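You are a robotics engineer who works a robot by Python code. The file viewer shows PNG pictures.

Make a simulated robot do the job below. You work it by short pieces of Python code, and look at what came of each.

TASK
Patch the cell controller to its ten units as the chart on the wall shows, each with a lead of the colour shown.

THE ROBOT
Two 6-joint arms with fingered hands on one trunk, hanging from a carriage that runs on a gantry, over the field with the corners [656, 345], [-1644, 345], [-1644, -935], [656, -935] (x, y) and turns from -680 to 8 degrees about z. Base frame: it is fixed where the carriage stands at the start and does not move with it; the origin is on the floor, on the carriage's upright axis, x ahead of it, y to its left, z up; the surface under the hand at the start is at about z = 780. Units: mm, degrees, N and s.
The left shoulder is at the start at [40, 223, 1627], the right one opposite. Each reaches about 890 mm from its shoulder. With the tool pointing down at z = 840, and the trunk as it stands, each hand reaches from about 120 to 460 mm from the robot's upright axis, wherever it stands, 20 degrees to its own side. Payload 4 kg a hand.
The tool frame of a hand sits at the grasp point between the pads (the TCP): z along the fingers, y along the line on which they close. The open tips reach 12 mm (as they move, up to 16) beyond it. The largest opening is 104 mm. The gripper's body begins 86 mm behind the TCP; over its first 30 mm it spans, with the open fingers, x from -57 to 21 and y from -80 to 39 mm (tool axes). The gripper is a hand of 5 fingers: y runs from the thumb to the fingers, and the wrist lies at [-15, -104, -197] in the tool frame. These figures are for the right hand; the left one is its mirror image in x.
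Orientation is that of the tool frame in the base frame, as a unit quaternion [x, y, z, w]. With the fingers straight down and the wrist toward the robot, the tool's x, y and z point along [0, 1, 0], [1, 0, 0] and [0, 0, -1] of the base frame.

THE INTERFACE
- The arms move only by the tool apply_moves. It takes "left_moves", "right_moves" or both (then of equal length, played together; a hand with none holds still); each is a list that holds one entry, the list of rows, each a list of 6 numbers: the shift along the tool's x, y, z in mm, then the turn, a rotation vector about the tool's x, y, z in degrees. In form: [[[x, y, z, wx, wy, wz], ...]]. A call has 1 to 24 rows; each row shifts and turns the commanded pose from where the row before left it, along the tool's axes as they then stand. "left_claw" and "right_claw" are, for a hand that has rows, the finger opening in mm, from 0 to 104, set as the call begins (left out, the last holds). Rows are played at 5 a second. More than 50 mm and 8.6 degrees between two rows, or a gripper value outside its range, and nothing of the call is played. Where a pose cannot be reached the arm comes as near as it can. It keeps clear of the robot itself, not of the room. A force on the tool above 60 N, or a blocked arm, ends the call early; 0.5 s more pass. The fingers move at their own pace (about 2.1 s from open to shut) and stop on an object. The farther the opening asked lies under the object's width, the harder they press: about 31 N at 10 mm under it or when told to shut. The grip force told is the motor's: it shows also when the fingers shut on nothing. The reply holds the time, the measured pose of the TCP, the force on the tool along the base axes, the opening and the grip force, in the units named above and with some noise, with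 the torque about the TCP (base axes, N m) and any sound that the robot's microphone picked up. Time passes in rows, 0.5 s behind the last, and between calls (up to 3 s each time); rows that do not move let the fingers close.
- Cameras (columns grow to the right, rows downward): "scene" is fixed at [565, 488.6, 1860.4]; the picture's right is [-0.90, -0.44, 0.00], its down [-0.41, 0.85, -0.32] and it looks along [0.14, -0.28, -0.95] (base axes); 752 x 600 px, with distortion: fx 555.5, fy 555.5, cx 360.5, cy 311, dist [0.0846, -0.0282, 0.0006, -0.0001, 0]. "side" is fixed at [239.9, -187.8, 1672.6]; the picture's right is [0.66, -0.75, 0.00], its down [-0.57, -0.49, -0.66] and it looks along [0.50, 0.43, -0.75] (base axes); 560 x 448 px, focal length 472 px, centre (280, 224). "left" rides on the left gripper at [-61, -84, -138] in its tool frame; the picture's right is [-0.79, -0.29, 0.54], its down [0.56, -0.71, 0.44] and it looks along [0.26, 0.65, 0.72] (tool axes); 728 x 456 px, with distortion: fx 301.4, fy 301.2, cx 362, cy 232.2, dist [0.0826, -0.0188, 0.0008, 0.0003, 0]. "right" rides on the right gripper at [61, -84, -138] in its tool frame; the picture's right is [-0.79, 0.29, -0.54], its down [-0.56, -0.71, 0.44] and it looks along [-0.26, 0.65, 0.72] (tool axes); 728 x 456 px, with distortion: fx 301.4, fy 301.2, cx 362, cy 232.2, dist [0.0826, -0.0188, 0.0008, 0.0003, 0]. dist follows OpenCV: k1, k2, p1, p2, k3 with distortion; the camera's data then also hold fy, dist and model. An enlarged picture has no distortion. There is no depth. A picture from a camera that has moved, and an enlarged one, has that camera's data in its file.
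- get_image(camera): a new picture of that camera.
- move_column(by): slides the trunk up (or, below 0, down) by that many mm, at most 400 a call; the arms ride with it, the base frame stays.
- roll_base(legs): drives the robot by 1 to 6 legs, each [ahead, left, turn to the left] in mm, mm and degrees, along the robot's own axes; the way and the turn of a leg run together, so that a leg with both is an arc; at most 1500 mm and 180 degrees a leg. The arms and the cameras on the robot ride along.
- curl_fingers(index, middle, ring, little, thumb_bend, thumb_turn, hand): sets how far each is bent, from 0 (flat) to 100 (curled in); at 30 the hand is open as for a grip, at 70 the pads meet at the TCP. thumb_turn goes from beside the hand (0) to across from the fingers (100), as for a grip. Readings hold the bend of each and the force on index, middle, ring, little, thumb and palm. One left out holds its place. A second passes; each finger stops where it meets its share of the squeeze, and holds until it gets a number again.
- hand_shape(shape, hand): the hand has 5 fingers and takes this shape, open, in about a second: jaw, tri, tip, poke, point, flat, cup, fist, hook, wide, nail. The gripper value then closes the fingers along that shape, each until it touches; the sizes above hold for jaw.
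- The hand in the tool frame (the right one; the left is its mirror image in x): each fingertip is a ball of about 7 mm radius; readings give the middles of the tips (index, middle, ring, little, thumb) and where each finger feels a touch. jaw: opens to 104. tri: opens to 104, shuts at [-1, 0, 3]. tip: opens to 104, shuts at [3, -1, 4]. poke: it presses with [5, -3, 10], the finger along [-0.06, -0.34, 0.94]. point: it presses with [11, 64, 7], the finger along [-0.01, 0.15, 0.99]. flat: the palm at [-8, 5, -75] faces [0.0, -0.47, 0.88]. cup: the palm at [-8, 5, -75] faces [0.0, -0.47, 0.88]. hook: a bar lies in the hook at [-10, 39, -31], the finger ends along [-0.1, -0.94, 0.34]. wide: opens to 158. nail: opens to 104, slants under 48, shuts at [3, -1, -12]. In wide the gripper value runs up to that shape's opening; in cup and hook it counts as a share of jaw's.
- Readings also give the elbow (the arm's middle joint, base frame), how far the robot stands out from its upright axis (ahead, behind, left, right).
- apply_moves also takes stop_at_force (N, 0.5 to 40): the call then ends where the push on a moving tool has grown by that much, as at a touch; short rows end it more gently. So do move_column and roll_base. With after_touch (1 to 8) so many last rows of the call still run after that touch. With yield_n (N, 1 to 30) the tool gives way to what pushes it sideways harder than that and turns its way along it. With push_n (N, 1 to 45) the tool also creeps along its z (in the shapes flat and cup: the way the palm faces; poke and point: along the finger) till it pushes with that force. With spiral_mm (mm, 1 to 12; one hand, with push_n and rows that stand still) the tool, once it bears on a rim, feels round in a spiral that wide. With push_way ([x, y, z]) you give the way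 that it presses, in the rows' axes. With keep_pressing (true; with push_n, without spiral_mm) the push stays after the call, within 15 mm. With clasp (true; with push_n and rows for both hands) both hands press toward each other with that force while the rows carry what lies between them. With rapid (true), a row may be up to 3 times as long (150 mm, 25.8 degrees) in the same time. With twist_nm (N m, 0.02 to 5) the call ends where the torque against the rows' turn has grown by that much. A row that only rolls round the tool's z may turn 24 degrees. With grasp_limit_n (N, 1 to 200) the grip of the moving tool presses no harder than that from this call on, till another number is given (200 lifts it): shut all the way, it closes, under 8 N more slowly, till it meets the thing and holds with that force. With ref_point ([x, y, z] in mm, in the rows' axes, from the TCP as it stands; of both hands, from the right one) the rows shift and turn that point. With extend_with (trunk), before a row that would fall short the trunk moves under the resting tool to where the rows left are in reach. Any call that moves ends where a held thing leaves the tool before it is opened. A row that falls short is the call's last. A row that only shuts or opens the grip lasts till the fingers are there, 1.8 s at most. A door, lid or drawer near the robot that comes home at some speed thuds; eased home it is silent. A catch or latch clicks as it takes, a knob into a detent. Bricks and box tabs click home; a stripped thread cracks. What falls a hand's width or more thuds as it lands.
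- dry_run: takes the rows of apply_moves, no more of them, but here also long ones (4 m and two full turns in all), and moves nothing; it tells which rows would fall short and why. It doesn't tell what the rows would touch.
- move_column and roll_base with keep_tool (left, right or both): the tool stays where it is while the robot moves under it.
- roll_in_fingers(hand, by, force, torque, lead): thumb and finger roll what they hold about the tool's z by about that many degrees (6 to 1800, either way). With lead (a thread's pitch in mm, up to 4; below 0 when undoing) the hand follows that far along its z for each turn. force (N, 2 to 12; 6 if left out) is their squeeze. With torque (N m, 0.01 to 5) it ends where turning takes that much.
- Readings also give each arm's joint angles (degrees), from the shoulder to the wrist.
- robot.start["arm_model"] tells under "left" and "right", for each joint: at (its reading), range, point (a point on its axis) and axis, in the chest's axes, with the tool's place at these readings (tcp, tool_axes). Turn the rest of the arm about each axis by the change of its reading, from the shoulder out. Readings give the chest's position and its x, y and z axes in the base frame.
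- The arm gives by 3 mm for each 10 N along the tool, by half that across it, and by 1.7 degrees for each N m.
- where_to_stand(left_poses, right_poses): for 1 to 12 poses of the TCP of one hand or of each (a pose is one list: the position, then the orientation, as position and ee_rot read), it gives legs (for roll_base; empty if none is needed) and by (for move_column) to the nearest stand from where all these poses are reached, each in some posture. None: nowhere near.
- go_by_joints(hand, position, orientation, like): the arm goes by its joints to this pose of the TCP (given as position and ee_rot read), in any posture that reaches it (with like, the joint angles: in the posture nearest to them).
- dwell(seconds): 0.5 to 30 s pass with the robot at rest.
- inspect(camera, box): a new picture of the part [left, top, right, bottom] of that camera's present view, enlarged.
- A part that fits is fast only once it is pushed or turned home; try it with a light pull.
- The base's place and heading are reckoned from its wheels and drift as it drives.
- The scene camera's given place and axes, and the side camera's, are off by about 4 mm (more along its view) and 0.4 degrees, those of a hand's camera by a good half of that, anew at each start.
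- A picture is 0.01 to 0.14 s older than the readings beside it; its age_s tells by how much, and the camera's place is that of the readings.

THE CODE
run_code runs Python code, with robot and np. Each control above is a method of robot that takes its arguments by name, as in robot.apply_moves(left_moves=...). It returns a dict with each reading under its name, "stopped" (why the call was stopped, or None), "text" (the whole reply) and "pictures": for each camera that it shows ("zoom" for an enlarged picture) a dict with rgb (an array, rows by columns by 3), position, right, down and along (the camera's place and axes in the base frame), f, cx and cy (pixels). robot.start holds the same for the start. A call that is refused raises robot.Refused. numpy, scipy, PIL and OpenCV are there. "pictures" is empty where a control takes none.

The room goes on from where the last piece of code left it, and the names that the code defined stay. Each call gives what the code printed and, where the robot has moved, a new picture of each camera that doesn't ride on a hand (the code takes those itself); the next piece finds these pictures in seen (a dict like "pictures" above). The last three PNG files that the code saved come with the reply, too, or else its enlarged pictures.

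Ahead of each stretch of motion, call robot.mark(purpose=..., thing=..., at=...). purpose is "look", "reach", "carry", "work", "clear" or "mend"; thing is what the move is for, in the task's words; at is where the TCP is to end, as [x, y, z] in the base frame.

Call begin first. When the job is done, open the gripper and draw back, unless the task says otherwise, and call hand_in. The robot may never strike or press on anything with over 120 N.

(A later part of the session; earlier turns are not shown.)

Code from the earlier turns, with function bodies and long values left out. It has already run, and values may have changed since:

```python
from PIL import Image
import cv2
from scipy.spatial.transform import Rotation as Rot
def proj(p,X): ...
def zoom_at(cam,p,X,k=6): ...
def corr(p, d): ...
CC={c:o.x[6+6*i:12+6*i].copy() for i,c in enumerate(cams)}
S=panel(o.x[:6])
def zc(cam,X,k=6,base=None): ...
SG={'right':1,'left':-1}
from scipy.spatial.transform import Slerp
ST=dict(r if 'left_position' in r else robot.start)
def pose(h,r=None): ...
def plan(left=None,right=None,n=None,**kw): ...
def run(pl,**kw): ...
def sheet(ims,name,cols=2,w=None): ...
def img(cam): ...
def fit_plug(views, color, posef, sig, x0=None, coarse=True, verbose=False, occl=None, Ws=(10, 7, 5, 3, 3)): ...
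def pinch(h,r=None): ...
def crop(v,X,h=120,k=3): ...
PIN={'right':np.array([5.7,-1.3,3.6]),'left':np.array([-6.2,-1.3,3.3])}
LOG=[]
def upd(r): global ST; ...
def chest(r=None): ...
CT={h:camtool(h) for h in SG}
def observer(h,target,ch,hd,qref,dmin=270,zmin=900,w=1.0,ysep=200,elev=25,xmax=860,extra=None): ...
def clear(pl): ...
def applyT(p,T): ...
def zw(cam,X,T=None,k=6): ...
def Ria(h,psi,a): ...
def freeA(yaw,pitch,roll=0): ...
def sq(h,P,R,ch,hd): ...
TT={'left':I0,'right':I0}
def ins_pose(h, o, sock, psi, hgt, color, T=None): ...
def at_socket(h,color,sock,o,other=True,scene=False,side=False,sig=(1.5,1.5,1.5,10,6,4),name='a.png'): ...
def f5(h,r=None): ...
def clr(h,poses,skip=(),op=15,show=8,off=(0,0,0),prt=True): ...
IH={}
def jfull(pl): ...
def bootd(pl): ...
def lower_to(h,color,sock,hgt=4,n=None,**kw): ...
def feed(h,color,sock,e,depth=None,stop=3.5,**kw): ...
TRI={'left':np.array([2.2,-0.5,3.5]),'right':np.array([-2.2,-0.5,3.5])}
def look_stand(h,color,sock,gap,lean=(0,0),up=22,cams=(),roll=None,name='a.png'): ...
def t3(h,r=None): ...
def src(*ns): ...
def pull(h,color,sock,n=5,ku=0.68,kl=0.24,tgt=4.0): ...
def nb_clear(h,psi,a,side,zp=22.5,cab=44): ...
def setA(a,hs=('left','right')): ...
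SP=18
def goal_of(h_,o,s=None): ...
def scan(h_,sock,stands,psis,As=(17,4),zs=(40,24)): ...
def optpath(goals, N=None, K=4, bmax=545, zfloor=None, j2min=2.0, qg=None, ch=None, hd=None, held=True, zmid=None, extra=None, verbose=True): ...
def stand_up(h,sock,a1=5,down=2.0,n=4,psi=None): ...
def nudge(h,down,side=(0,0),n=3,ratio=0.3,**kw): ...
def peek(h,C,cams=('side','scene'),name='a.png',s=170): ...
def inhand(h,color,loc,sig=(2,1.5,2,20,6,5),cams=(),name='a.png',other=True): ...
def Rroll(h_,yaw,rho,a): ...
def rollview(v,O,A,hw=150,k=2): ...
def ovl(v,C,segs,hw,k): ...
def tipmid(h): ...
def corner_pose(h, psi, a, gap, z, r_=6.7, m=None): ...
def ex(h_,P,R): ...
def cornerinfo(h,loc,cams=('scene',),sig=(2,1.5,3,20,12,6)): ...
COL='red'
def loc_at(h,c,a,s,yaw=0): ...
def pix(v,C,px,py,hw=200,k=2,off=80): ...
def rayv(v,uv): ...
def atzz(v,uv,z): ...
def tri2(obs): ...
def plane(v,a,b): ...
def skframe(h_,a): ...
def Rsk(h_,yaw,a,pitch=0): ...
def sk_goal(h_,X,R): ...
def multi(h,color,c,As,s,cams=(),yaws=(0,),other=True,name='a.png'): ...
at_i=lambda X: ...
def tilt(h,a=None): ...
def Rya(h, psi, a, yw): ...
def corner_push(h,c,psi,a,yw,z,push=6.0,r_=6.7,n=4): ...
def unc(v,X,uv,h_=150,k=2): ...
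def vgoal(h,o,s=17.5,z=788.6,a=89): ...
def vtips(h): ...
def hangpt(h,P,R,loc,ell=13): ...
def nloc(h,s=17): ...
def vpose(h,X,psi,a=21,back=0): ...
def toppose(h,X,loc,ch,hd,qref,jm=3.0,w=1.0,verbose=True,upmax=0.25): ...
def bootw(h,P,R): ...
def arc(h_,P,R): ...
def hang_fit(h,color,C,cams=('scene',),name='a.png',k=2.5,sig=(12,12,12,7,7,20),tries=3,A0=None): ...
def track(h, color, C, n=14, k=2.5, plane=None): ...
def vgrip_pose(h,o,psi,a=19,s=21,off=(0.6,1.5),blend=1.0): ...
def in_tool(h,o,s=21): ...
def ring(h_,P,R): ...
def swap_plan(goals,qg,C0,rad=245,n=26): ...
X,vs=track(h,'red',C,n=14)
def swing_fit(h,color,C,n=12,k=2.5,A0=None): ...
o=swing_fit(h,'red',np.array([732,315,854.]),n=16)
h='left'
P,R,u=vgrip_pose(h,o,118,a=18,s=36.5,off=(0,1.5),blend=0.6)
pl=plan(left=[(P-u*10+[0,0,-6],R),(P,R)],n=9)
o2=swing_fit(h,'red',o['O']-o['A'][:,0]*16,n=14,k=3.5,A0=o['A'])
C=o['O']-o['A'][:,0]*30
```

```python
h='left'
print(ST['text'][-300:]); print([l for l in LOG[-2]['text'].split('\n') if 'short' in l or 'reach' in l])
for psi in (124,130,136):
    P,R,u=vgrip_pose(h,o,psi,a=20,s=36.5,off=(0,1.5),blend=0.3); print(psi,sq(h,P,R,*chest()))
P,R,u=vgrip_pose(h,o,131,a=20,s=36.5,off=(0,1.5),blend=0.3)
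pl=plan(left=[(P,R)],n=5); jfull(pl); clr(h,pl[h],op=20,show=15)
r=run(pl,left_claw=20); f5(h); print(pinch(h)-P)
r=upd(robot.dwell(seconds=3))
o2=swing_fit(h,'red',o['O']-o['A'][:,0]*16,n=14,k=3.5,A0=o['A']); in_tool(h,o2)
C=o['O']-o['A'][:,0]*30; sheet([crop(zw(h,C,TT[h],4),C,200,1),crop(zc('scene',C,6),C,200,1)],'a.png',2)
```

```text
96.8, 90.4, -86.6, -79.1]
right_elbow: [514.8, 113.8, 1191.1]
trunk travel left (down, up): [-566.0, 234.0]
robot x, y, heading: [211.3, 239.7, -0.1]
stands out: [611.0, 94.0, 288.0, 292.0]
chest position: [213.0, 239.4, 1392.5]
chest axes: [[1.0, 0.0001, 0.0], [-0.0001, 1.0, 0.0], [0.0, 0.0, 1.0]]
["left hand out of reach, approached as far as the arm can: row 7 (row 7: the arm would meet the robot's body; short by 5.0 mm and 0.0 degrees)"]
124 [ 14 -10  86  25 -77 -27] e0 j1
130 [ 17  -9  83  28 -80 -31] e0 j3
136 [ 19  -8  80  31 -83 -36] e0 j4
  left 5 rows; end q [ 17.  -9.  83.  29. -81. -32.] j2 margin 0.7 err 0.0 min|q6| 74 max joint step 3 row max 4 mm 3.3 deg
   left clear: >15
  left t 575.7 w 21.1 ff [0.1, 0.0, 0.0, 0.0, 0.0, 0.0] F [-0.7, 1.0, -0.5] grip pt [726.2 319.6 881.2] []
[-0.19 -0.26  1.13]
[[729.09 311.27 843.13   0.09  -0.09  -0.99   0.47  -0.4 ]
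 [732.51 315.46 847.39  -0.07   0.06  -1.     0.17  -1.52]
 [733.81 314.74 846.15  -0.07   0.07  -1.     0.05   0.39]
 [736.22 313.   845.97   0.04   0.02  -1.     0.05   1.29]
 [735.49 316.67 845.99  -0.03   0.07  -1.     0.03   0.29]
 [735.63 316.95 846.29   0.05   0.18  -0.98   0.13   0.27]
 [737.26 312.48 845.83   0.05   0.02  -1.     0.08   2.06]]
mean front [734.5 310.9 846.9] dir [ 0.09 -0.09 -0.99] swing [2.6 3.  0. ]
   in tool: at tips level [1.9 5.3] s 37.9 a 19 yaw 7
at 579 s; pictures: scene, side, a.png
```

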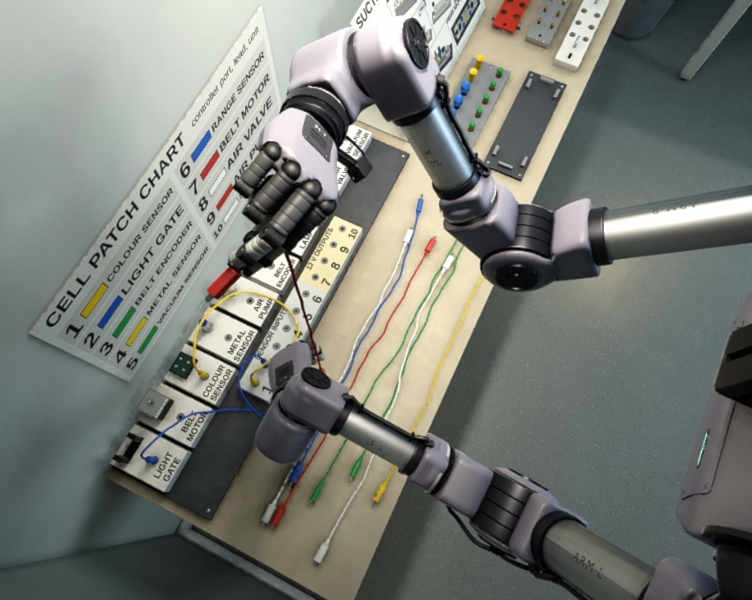

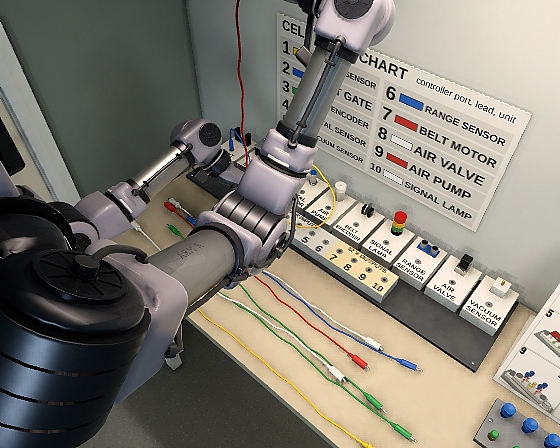

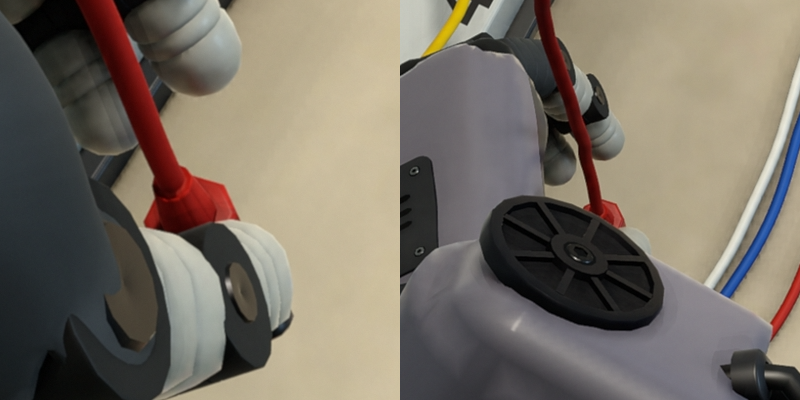

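```python
def boot_series(h,color,n=10,name='a.png',dwell=0):
    p,R=pose(h); T=TT[h]; W=lambda l:T[0]@(p+R@np.array(l,float))+T[1]; Cc=W(TRI[h]+[0,1.5,0]); b=applyT(corr(img(h),CC[h]),T); ims=[]; vs=[]
    for i in range(n):
        z=applyT(corr(zoom_at(h,b,Cc,4),CC[h]),T); vs.append(z); im=z['rgb'].copy()
        for dx in (-6,-3,0,3,6):
            for dy in (-6,-3,0,3,6):
                u=proj(z,W(TRI[h]+[dx+SG[h]*1.2,1.5+dy,-3.3])); cv2.circle(im,(int(round(u[0])),int(round(u[1]))),3 if dx==0 and dy==0 else 1,(0,255,0) if dx*SG[h]<=0 else (0,255,255),-1)
        zz=dict(z); zz['rgb']=im; ims.append(crop(zz,Cc,110,1.5))
    sheet(ims,name,5); return vs
vs=boot_series('left','red')
```

```text
at 579 s; pictures: a.png
```

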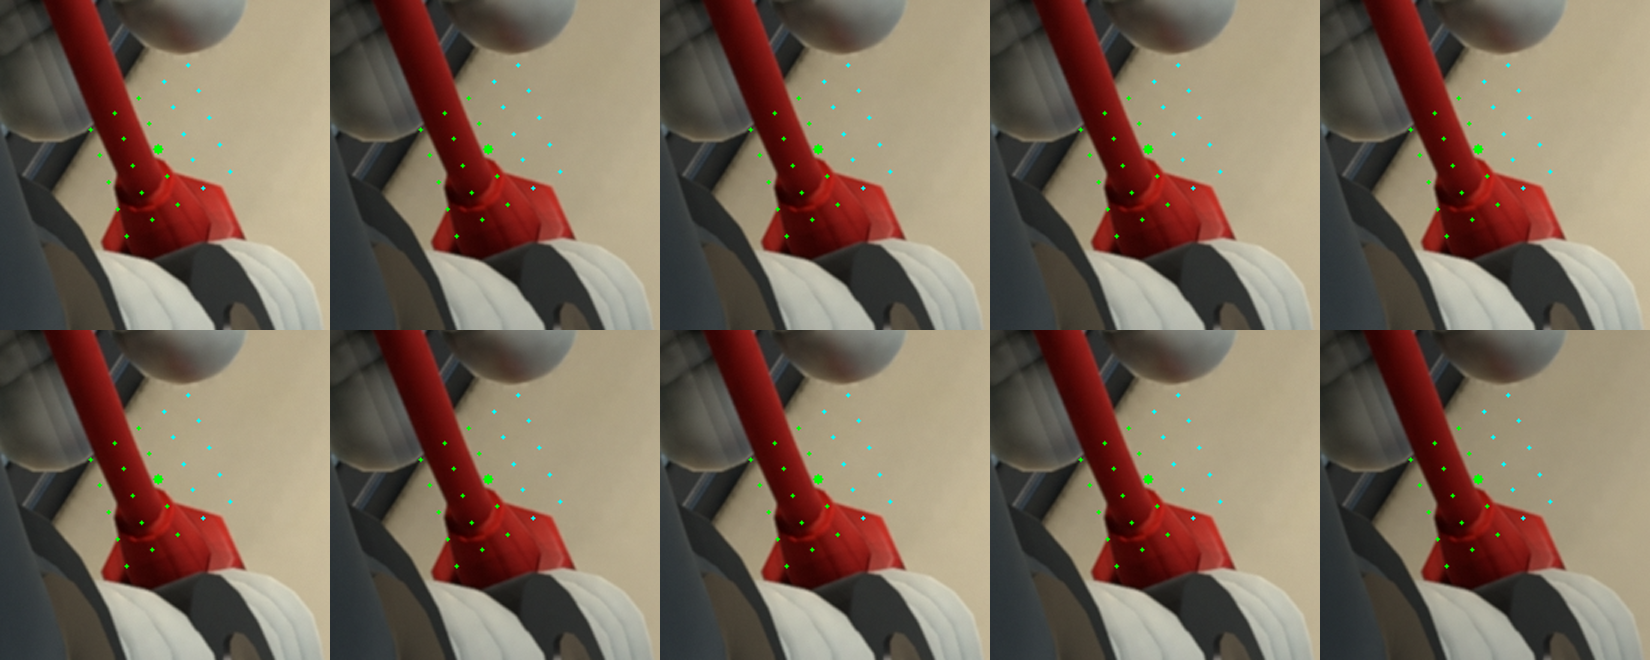

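```python
def boot_series(h,color,n=5,name='a.png',dw=0.5):
    p,R=pose(h); T=TT[h]; W=lambda l:T[0]@(p+R@np.array(l,float))+T[1]; Cc=W(TRI[h]+[0,1.5,0]); b=applyT(corr(img(h),CC[h]),T); ims=[]; vs=[]
    for i in range(n):
        if dw: robot.dwell(seconds=dw)
        z=applyT(corr(zoom_at(h,b,Cc,4),CC[h]),T); vs.append(z); im=z['rgb'].copy()
        for dx in (-6,-3,0,3,6):
            for dy in (-6,-3,0,3,6):
                u=proj(z,W(TRI[h]+[dx+SG[h]*1.2,1.5+dy,-3.3])); cv2.circle(im,(int(round(u[0])),int(round(u[1]))),3 if dx==0 and dy==0 else 1,(0,255,0) if dx*SG[h]<=0 else (0,255,255),-1)
        zz=dict(z); zz['rgb']=im; ims.append(crop(zz,Cc,110,1.5))
    sheet(ims,name,5); return vs
vs=boot_series('left','red')
```

```text
at 582 s; pictures: scene, side, a.png
```

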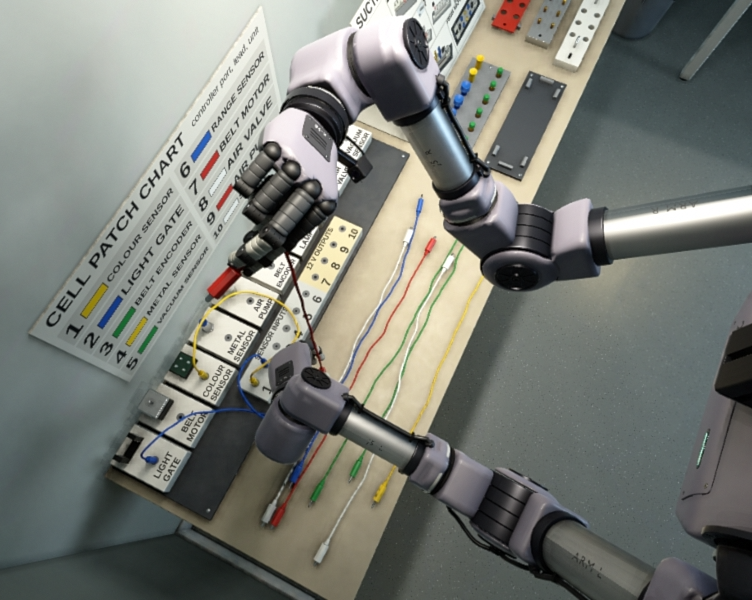

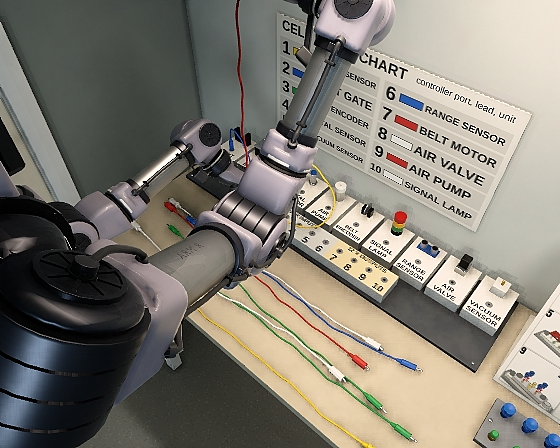

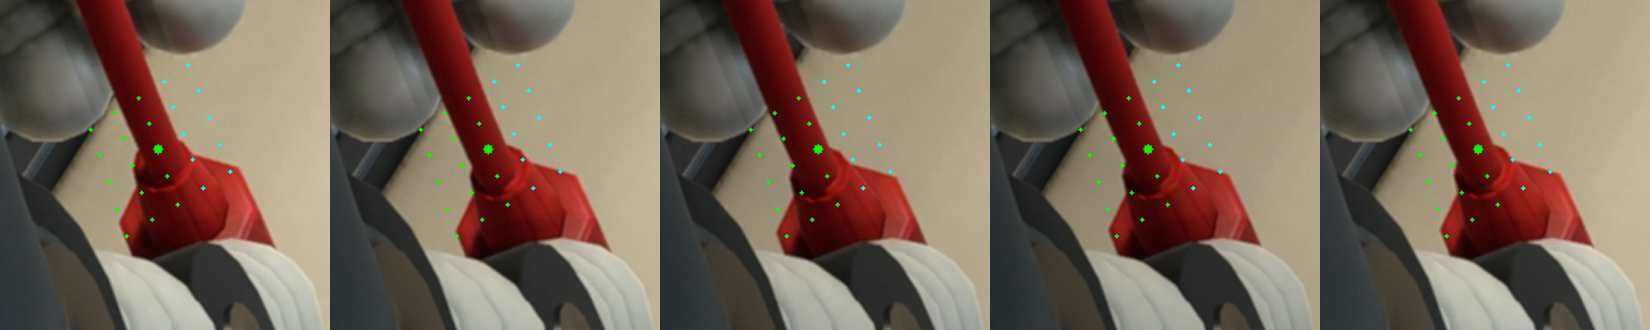

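```python
h='left'
r=upd(robot.apply_moves(left_moves=[[[0,-0.8,1.0,0,0,0]]+[[0,0,0,0,0,0]]*4],left_claw=0,grasp_limit_n=12)); f5(h); t3(h); print(r['left_grip_force'])
o=multi('left','red',(2,1,3.5),(0,8,16),37,cams=(),yaws=(-8,0),other=False)
```

```text
left t 583.4 w 0.3 ff [5.1, 4.2, 0.1, 0.0, 9.2, 0.0] F [-0.6, 0.0, 0.0] grip pt [726.2 320.7 881. ] []
   tips [[-5.9, 6.2, 4.2], [10.0, 4.5, 2.5], [0.3, -8.2, 1.5]] touch [[-2.8, 2.4, 4.3], [6.3, 2.5, 10.7], [-0.4, -3.9, 5.3]] tq [0.0, 0.0, 0.01]
11.0
left x [ 2.27  0.18 -0.21 -2.11  4.03 -3.65  0.    0.    0.  ] sd [1.31 0.73 0.45 2.57 0.65 1.31 0.8  0.8  0.8 ] [(55, 107)] 
   tip [715.95 309.06 837.41] dir [-0.24 -0.15 -0.96] tilt 16.6 in tool: O [ 3.4  -1.27 42.64] d [ 0.07 -0.1   0.99]
   a=4 yaw -6 tips behind front [39.5 40.  40.4] tips off axis [ 6.6 -9.4  0.2]
at 584 s; pictures: scene, side, a.png
```

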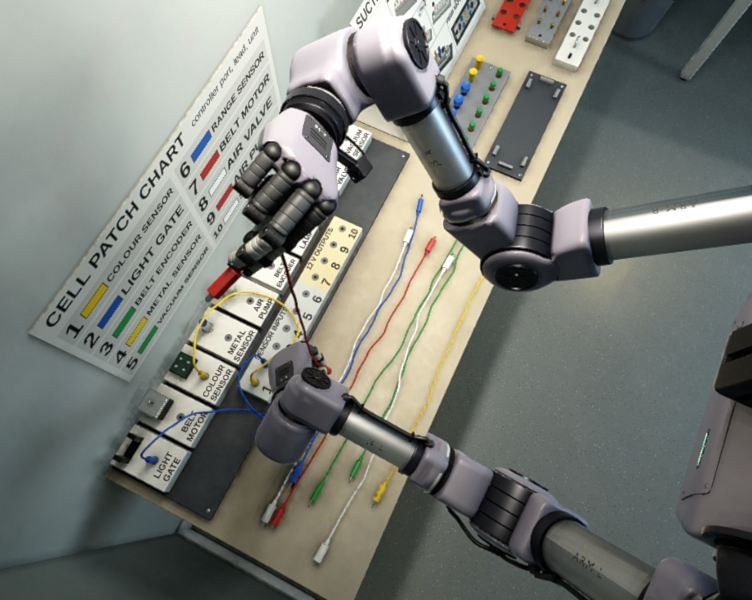

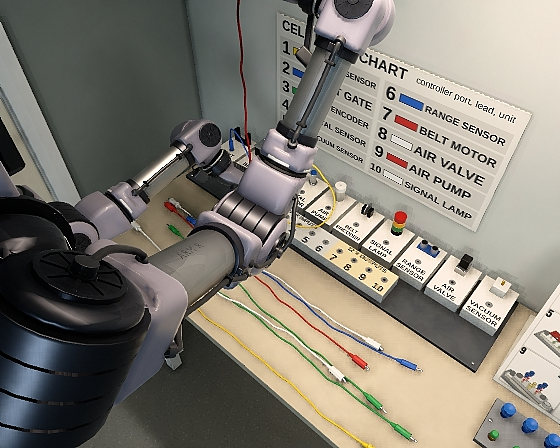

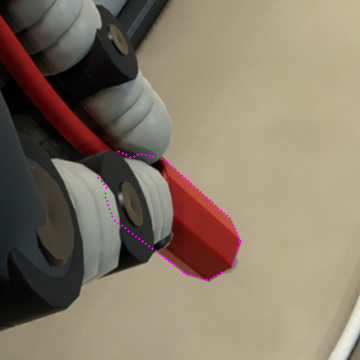

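```python
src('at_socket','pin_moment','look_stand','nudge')
ch,hd=chest(); h='right'
for psi in (80,90,100,110):
    P,R=ins_pose(h,IH[h],'p9',psi,22,'red'); P2,R2=ins_pose(h,IH[h],'p9',psi,-9.5,'red'); R3=Ria(h,psi,0); print(psi,sq(h,P,R,ch,hd),sq(h,P2,R2,ch,hd),sq(h,P2,R3,ch,hd))
PO,RO,qO=observer('left',S['p9']+[0,0,20],ch,hd,ST['left_joint angles'],zmin=915)
Image.new('RGB',(8,8)).save('a.png')
```

```text
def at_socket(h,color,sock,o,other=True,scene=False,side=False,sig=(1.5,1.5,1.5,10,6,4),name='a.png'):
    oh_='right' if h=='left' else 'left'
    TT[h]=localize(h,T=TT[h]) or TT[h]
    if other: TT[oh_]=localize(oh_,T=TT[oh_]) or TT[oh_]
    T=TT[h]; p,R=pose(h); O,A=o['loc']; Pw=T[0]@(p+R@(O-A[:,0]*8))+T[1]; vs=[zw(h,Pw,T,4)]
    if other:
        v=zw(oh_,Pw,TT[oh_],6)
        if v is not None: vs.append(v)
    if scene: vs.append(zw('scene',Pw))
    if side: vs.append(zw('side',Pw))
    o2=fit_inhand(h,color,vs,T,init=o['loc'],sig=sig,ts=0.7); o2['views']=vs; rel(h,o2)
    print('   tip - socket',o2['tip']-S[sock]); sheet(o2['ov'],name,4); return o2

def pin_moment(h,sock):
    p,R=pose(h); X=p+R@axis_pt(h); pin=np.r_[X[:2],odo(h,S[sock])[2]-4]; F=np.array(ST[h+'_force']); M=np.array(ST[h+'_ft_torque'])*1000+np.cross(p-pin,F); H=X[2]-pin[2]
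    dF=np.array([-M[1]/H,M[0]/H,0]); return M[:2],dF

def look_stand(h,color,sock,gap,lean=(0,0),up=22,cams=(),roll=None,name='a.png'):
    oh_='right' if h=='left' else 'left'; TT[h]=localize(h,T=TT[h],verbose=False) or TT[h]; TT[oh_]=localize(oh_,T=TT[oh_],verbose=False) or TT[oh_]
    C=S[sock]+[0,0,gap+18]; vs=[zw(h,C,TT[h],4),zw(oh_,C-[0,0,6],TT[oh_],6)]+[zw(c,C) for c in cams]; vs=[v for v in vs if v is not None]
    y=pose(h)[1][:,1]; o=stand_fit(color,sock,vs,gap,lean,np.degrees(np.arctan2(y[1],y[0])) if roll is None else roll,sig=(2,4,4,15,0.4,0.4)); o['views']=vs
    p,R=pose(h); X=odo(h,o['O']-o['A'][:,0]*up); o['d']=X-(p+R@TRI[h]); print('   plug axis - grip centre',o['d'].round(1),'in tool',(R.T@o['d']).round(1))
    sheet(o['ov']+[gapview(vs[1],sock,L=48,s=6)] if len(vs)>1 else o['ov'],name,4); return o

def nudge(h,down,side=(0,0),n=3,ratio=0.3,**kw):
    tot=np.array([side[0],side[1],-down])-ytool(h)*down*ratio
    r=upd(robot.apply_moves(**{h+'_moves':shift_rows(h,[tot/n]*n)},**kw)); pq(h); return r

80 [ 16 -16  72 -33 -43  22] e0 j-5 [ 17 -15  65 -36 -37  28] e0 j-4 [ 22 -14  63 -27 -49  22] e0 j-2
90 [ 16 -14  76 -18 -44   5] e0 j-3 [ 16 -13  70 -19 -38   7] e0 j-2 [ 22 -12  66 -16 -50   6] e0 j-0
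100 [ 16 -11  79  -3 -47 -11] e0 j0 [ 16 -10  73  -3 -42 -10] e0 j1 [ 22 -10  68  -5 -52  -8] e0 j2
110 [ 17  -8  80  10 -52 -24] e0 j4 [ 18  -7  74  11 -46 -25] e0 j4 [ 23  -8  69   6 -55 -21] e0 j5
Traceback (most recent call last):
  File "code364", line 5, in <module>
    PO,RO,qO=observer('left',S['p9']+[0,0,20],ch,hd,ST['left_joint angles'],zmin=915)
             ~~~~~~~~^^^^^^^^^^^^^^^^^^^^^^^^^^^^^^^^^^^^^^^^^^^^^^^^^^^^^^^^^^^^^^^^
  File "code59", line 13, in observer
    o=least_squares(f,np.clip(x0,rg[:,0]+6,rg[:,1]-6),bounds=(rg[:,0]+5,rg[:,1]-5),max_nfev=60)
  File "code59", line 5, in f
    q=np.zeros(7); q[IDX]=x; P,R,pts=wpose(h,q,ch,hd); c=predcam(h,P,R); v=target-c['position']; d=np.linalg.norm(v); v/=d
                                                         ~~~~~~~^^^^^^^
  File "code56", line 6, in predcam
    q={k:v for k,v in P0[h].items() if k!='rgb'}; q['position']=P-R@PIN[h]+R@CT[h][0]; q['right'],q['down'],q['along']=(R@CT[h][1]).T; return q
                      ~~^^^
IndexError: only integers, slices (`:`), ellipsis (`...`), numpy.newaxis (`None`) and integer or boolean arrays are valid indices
at 584 s; pictures: none, as the robot has not moved
```

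```python
import types,dis,builtins
G=globals(); used={}
def names(co):
    for ins in dis.get_instructions(co):
        if ins.opname=='LOAD_GLOBAL': yield ins.argval
    for c_ in co.co_consts:
        if isinstance(c_,types.CodeType): yield from names(c_)
for k_,v_ in list(G.items()):
    if isinstance(v_,types.FunctionType) and v_.__code__.co_filename.startswith('code'):
        for n_ in names(v_.__code__):
            if n_ in G and not callable(G[n_]) and not isinstance(G[n_],types.ModuleType): used.setdefault(n_,set()).add(k_)
for n_,fs in sorted(used.items()): print(n_,type(G[n_]).__name__,sorted(fs)[:5])
print(robot.start.keys(), robot.start['pictures'].keys())
```

```text
AA int ['pframe']
AM dict ['allsol', 'fk', 'ik', 'observer', 'toppose']
BOX dict ['clr', 'ex']
C0 ndarray ['ring']
CC dict ['boot_series', 'localize', 'overview', 'patchmap', 'sock_obs']
COL str ['cornerinfo']
CORNER dict ['corner_pose', 'corner_push', 'cornerinfo']
CT dict ['predcam']
DIM dict ['align_goal', 'dual_plug', 'fit_inhand', 'ins_pose', 'own_plug']
DR tuple ['localize', 'zw']
FB ndarray ['arc']
FE list ['localize']
HN list ['clr', 'nb_clear']
HP ndarray ['handpts', 'hpts']
HR ndarray ['clear', 'clr', 'ex', 'nb_clear', 'toppose']
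IDX list ['brief', 'ik', 'jcheck', 'jfull', 'observer']
IH dict ['bootd', 'bootw', 'feed', 'inhand', 'lower_to']
KIND dict ['align_goal', 'dual_plug', 'feed', 'fit_inhand', 'fit_plug']
LOG list ['upd']
LYING dict ['clr']
NAIL dict ['nloc']
P0 ndarray ['camtool', 'predcam']
PF dict ['Rg', 'Ri', 'inhand0', 'init_in', 'observer']
PIN dict ['align_goal', 'at_i', 'bestq', 'bootw', 'camlow']
P_ ndarray ['zf']
R ndarray ['tool_at']
R1 ndarray ['at_i']
REFg ndarray ['localize']
RS float ['localize', 'rpix']
RX tuple ['rpix']
RY tuple ['rpix']
S dict ['align_goal', 'at_socket', 'clr', 'feed', 'gapview']
SEATED dict ['clr']
SG dict ['R_grasp', 'R_ins', 'Rg', 'Ri', 'Rroll']
SK dict ['skframe']
SKC dict ['sk_goal']
SP int ['goal_of']
ST dict ['axis_pt', 'brief', 'ccurve', 'chest', 'cmd_pose']
TRI dict ['boot_series', 'f5', 'look_stand', 'regrip', 'regrip_plan']
TT dict ['at_socket', 'boot_series', 'corner_pose', 'corner_push', 'cornerinfo']
VG dict ['vgoal']
WH dict ['localize', 'overview', 'patchmap', 'zoom_at']
ZS float ['localize']
h str ['at_i']
it ndarray ['at_i']
lim ndarray ['j2m']
p ndarray ['tool_at']
robot Robot ['boot_series', 'camtool', 'column', 'drive', 'dry']
units list ['panel']
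x0 int ['sp']
y0 int ['sp']
dict_keys(['stopped', 'text', 'time_s', 'left_position', 'left_ee_rot', 'left_force', 'left_ft_torque', 'left_gripper_width', 'left_grip_force', 'left_shape', 'left_bend', 'left_finger forces', 'left_fingertips', 'left_joint angles', 'left_elbow', 'right_position', 'right_ee_rot', 'right_force', 'right_ft_torque', 'right_gripper_width', 'right_grip_force', 'right_shape', 'right_bend', 'right_finger forces', 'right_fingertips', 'right_joint angles', 'right_elbow', 'trunk travel left (down, up)', 'robot x, y, heading', 'stands out', 'chest position', 'chest axes', 'pictures', 'arm_model']) dict_keys(['scene', 'right', 'left', 'side'])
at 584 s; pictures: none, as the robot has not moved
```

```python
P0=robot.start['pictures']; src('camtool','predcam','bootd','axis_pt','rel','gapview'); print(COL,type(CT),SP)
ch,hd=chest(); h='right'
PO,RO,qO=observer('left',S['p9']+[0,0,20],ch,hd,ST['left_joint angles'],zmin=925)
P,R=ins_pose(h,IH[h],'p9',108,22,'red')
pl=optpath({'left':(PO,RO),'right':(P,R)},qg={'left':qO},zmid={'left':890,'right':900},extra=ex)
jfull(pl); clr('left',pl['left'],op=8,show=25); clr('right',pl['right'],op=8,show=25); clear(pl)
for (p,R),(p2,R2) in list(zip(pl['left'],pl['right']))[::2]:
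    a=bootw('left',p+R@PIN['left'],R); b=bootw('right',p2+R2@PIN['right'],R2); print(a.round(0),b.round(0),round(np.linalg.norm(a-b)),(-R[:,0]).round(1),R2[:,0].round(1),(R@IH['left']['loc'][1][:,0]).round(1))
```

```text
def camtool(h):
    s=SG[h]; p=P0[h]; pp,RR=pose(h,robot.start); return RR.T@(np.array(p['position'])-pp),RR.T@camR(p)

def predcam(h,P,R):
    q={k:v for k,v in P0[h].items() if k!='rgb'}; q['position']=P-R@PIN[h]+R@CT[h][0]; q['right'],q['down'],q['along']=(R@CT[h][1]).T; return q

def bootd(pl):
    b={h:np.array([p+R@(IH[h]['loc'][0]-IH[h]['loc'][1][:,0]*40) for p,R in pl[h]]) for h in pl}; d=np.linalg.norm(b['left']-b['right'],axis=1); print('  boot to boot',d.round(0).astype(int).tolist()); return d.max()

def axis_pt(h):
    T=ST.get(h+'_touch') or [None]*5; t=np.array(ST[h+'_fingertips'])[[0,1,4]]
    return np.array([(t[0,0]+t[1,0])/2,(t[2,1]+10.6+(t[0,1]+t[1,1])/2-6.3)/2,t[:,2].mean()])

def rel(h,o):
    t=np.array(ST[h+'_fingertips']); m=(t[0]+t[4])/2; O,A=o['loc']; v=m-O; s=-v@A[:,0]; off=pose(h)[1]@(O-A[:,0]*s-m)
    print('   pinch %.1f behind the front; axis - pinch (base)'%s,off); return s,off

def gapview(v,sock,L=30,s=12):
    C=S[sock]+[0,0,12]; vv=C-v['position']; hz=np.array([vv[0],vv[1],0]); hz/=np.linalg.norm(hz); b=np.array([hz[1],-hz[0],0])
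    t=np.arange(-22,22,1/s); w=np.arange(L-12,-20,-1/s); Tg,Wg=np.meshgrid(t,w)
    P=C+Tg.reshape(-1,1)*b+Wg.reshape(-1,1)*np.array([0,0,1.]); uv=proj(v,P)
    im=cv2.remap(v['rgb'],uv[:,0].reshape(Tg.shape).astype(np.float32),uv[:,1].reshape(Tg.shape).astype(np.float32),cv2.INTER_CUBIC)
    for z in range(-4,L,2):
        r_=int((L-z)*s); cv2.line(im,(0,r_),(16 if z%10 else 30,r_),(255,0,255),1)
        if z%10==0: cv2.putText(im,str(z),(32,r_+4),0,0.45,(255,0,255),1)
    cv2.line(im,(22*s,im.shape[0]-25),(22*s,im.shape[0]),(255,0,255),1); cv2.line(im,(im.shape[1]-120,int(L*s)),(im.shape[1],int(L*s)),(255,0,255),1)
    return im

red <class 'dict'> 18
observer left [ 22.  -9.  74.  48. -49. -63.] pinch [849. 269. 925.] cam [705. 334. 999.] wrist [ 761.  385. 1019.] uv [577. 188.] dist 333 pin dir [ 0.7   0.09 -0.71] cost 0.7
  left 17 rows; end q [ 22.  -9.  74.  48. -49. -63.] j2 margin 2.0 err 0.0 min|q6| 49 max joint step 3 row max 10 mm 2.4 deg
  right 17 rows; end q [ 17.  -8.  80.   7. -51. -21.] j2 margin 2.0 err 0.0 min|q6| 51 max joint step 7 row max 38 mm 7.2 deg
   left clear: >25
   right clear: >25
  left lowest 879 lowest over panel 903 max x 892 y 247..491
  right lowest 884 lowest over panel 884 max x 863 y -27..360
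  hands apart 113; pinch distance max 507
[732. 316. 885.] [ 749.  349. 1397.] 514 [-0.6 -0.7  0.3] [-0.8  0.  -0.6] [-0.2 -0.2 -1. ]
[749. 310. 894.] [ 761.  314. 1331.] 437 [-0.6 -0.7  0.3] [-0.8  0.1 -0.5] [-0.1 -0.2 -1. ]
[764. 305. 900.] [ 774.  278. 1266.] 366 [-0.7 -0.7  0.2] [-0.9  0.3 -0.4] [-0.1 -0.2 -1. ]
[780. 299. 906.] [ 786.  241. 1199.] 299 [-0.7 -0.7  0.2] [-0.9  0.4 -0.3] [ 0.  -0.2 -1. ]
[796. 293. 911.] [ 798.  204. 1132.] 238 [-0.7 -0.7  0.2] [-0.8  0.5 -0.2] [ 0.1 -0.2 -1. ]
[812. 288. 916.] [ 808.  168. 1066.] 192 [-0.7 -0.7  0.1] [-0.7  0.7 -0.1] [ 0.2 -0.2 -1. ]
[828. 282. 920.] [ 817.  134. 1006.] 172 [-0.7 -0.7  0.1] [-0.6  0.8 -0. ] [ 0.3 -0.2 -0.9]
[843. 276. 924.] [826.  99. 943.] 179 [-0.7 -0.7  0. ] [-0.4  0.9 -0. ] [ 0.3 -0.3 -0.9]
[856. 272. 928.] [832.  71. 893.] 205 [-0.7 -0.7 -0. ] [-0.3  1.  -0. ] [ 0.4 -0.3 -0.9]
at 584 s; pictures: none, as the robot has not moved
```

```python
PO,RO,qO=observer('left',S['p9']+[0,0,20],ch,hd,ST['left_joint angles'],zmin=925,xmax=745,ysep=230)
P,R=ins_pose(h,IH[h],'p9',108,22,'red')
def wide(h_,P_,R_): return np.r_[ex(h_,P_,R_),(max(P_[1]-(70+(P_[2]-900)*0.4),0)/8 if h_=='right' and P_[2]<1250 else 0)]
pl=optpath({'left':(PO,RO),'right':(P,R)},qg={'left':qO},zmid={'left':890,'right':900},extra=wide)
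jfull(pl); clr('left',pl['left'],op=8,show=25); clr('right',pl['right'],op=8,show=25); clear(pl); bootd(pl)
robot.mark(purpose='carry',thing='red plug to port 9',at=[float(v) for v in pl['right'][-1][0]])
r=run(pl); f5('right'); t3('right'); f5('left'); t3('left')
o=at_socket('right','red','p9',IH['right'],scene=True,sig=(2,1.5,1.5,15,6,6)); IH['right']=o
```

```text
observer left [  9.  -8.  95.  39. -65. -40.] pinch [746. 299. 925.] cam [ 627.  364. 1035.] wrist [ 685.  418. 1035.] uv [468. 192.] dist 408 pin dir [ 0.45  0.06 -0.89] cost 1.4
  left 17 rows; end q [  9.  -8.  95.  39. -65. -40.] j2 margin 2.5 err 0.0 min|q6| 65 max joint step 1 row max 5 mm 1.4 deg
  right 17 rows; end q [ 17.  -8.  80.   7. -51. -21.] j2 margin 3.0 err 0.0 min|q6| 51 max joint step 8 row max 38 mm 7.2 deg
   left clear: >25
   right clear: >25
  left lowest 879 lowest over panel 932 max x 800 y 280..496
  right lowest 884 lowest over panel 884 max x 863 y -57..356
  hands apart 171; pinch distance max 509
  boot to boot [516, 483, 451, 421, 393, 365, 339, 314, 290, 269, 252, 239, 232, 229, 231, 239, 246]
  right t 587.6 w 0.0 ff [0.1, 4.8, 0.0, 0.1, 0.0, 0.0] F [1.1, -0.5, -0.1] grip pt [831.6  73.9 895.2] []
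   tips [[5.4, -0.1, 3.0], [-9.5, 4.8, 4.7], [-0.7, -4.4, 3.8]] touch [None, [-6.0, 2.4, 6.4], None] tq [0.03, 0.01, 0.05]
  left t 587.6 w 0.0 ff [4.5, 4.1, 0.1, 0.0, 8.0, 0.0] F [1.2, -0.2, -0.2] grip pt [751.2 304.2 922.6] []
   tips [[-5.9, 5.3, 4.4], [9.1, 5.5, 3.7], [-0.2, -8.1, 3.3]] touch [[-2.8, 1.9, 5.3], [6.4, 2.4, 9.8], [0.5, -3.8, 4.5]] tq [-0.02, 0.01, -0.01]
right 23 marks, residual med 0.06 max 0.10 panel-odom at pinch [-0.25 -0.07  0.02] rot [0.24 0.06 0.02]
left 17 marks, residual med 0.05 max 0.09 panel-odom at pinch [-0.69 -1.59  1.33] rot [ 0.07 -0.03  0.09]
right x [-3.56 -0.03 -1.4   5.39  0.95 -1.    0.05 -0.45  0.78] sd [0.57 0.47 0.13 1.08 0.39 0.64 0.42 0.33 0.52] [(34, 133), (56, 126), (13, 45)] 
   tip [835.51  74.55 849.8 ] dir [-0.02  0.02 -1.  ] tilt 1.4 in tool: O [-2.32 -3.71 40.29] d [ 0.03 -0.21  0.98]
   pinch 36.2 behind the front; axis - pinch (base) [ 7.93 -3.5  -0.17]
   tip - socket [ 3.44  5.23 27.82]
at 588 s; pictures: scene, side, a.png
```

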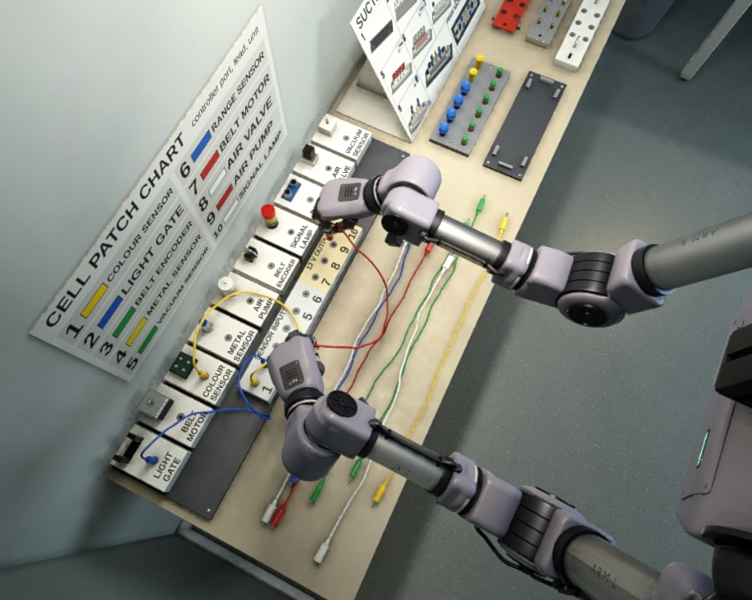

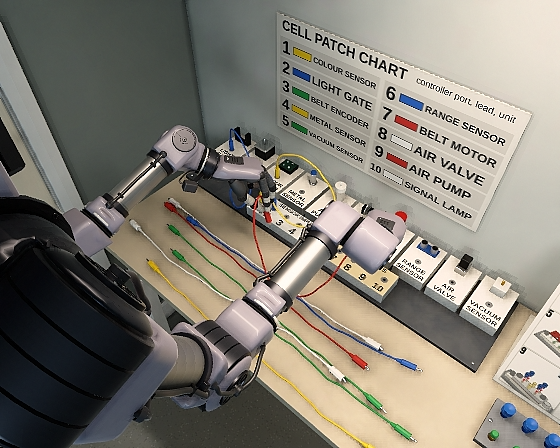

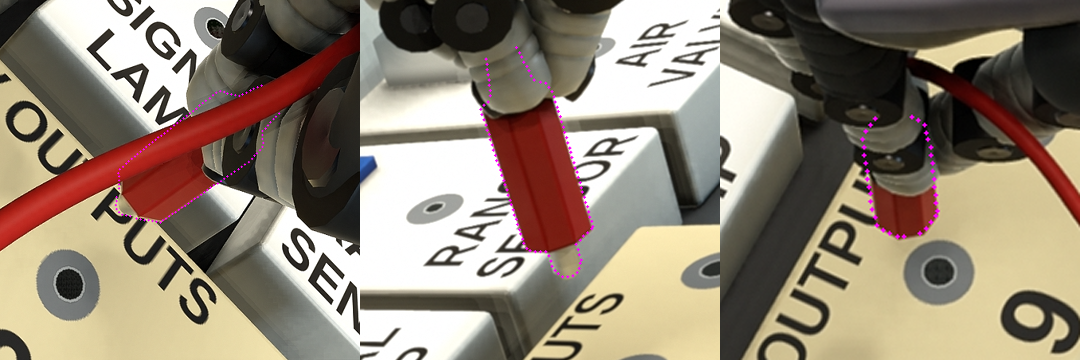

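```python
h='right'
robot.mark(purpose='carry',thing='red plug to port 9',at=[float(v) for v in pose(h)[0]-[3,5,24]])
e=lower_to(h,'red','p9',hgt=4); t3(h)
```

```text
right clear: >6
  right t 589.0 w 0.0 ff 0.0 0.0 F [-0.5, -1.4, 0.6] tips [[5.7, -1.0, 3.4], [-0.7, -4.4, 3.8]]  pinch [823.9  78.3 870.2]  
   tracking [-0.4  1.6 -0.6]
right 28 marks, residual med 0.05 max 0.13 panel-odom at pinch [ 1.01  0.28 -1.23] rot [ 0.12 -0.   -0.01]
left 17 marks, residual med 0.05 max 0.22 panel-odom at pinch [-0.8  -1.38  1.17] rot [ 0.03 -0.07  0.07]
right x [-0.36 -1.77  0.65  0.81 -1.34  0.97 -0.95 -0.92  0.33] sd [0.56 0.45 0.07 1.65 0.28 0.58 0.43 0.59 0.48] [(50, 132), (36, 117)] 
   tip [830.56  69.58 824.09] dir [ 0.01 -0.03 -1.  ] tilt 1.7 in tool: O [-2.7  -5.38 39.57] d [ 0.   -0.21  0.98]
   pinch 35.7 behind the front; axis - pinch (base) [ 6.25 -3.52  0.19]
   tip - socket [-1.51  0.25  2.12]
   tips [[5.7, -1.0, 3.4], [-9.5, 4.8, 4.7], [-0.7, -4.4, 3.8]] touch [None, [-6.0, 3.2, 5.6], None] tq [0.02, 0.02, 0.02]
at 589 s; pictures: scene, side, a.png
```

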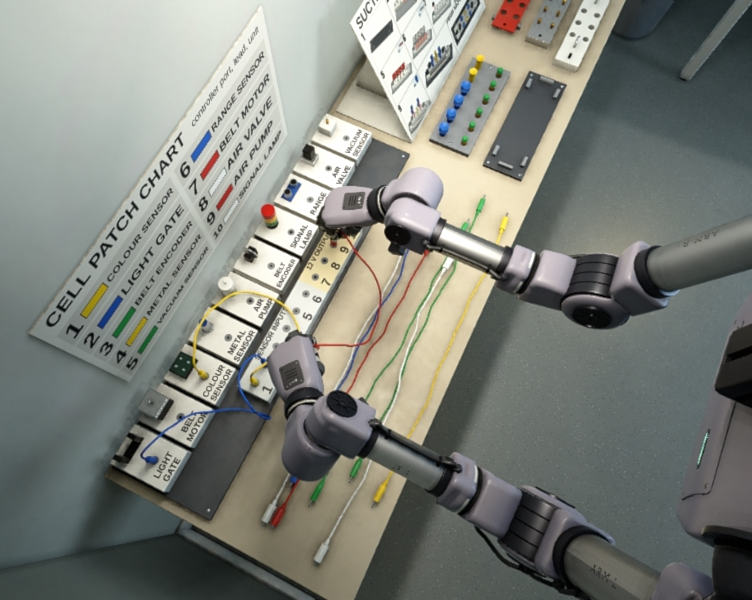

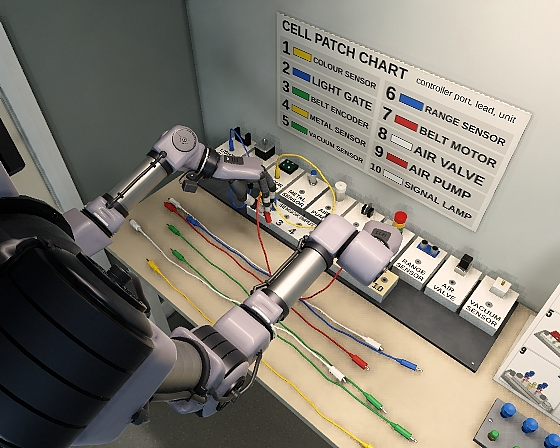

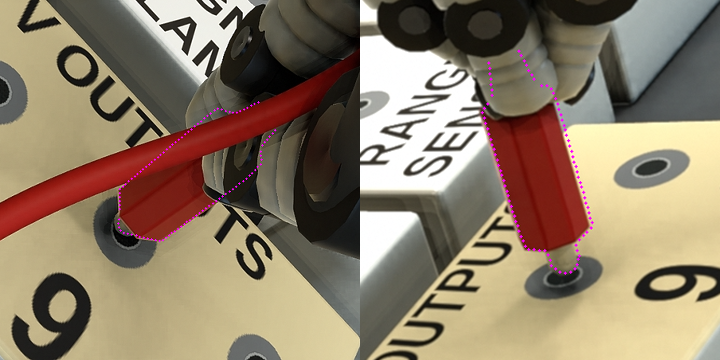

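```python
h='right'
e=feed(h,'red','p9',np.array([-0.8,0.3,2.3]),depth=5,stop=3.0); t3(h)
```

```text
right t 590.7 w 0.0 ff 0.0 0.0 F [-0.2, 0.4, 2.3] tips [[5.7, -1.0, 3.4], [-0.7, -4.4, 3.8]]  pinch [825.1  76.5 864.6]  
   moved [ 1.2 -1.8 -5.6]
right 27 marks, residual med 0.05 max 0.11 panel-odom at pinch [-0.16 -0.15 -0.84] rot [ 0.08  0.14 -0.02]
left 17 marks, residual med 0.04 max 0.26 panel-odom at pinch [-0.74 -1.53  1.17] rot [ 0.06 -0.06  0.09]
right x [-2.07  0.3  -0.75  2.96 -0.14  0.07  0.21  0.04  0.1 ] sd [0.63 0.51 0.08 1.82 0.25 0.49 0.43 0.6  0.49] [(43, 131), (38, 113)] 
   tip [832.27  68.88 820.73] dir [ 0.02 -0.03 -1.  ] tilt 2.0 in tool: O [-2.19 -4.39 37.67] d [ 0.   -0.21  0.98]
   pinch 33.7 behind the front; axis - pinch (base) [ 6.61 -2.78  0.23]
   tip - socket [ 0.21 -0.44 -1.25]
   tips [[5.7, -1.0, 3.4], [-9.5, 4.8, 4.7], [-0.7, -4.4, 3.8]] touch [None, [-6.4, 3.1, 8.3], None] tq [0.01, -0.04, -0.03]
at 591 s; pictures: scene, side, a.png
```

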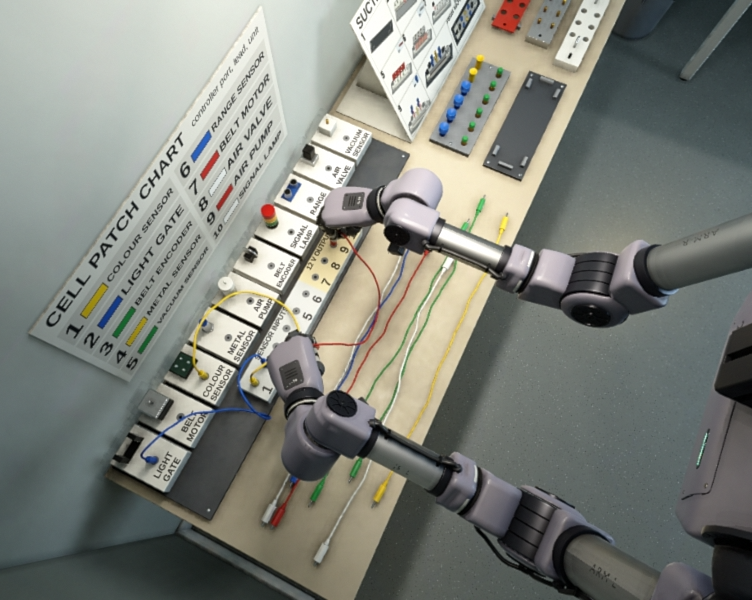

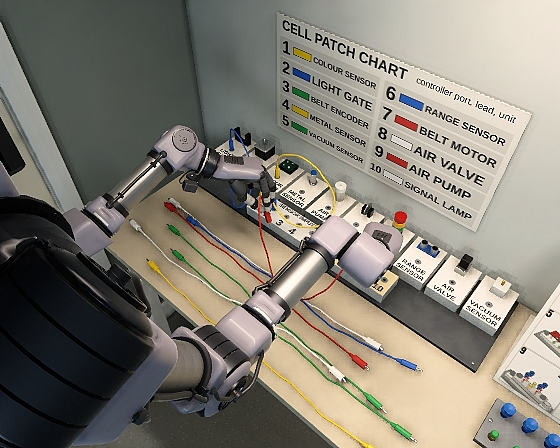

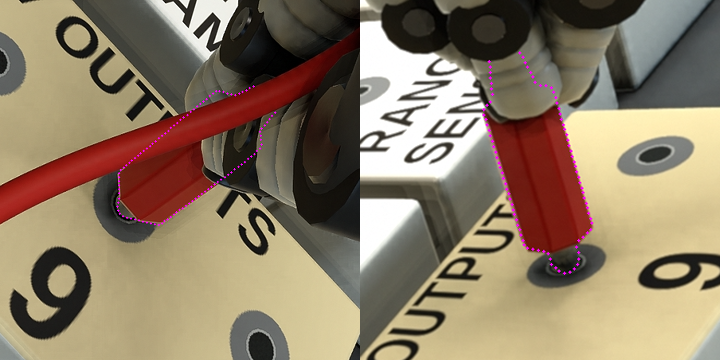

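```python
h='right'
o=IH[h]; O,A=o['loc']; t=(O[2]-3.5)/A[2,0]; c=O-A[:,0]*t; p,R=pose(h); Xb=p+R@c; T=o['T']
Xw=T[0]@Xb+T[1]; print('boot point',Xw,'socket',S['p9'],t)
X1=Xb+np.r_[(S['p9']-Xw)[:2],-0.5]; R1=TT[h][0].T@Ria(h,108,0); l1=np.array([-2.2,1.5,3.5])
sl=Slerp([0,1],Rot.from_matrix(np.array([R,R1]))); out=[]
for k in (0.2,0.5,0.8,1.0,1.0):
    Rk=sl(k).as_matrix(); out.append((Xb+(X1-Xb)*k-Rk@(c+(l1-c)*min(1,2*k)),Rk))
jfull({h:out})
robot.mark(purpose='work',thing='press red plug home in port 9',at=[float(v) for v in out[-1][0]-[0,0,8]])
r=run({h:out},right_claw=1.5,grasp_limit_n=200); f5(h); t3(h); print(r['right_grip_force'])
o=look_stand(h,'red','p9',7.5,up=35.5)
```

```text
boot point [831.44  70.21 865.13] socket [832.07  69.32 821.98] 34.9280134684902
  right 5 rows; end q [ 23.  -8.  69.   4. -55. -19.] j2 margin 3.7 err 0.0 min|q6| 47 max joint step 3 row max 1 mm 3.2 deg
  right t 591.8 w 0.0 ff [0.0, 0.0, 0.0, 0.0, 0.0, 0.0] F [0.1, -0.4, 1.5] grip pt [829.5  68.6 864.1] []
   tips [[5.1, -2.0, 1.8], [-9.5, -0.9, 1.8], [-1.5, -1.8, 1.4]] touch [None, None, None] tq [-0.01, 0.0, 0.0]
14.3
   p9 gap 7.5 lean (x,y) [6.  1.6] roll 40 sd [0.41 0.36 0.27] [(37, 125), (46, 118)]
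   plug axis - grip centre [6.5 2.2 1.7] in tool [ 0.1  6.9 -1.5]
at 592 s; pictures: scene, side, a.png
```

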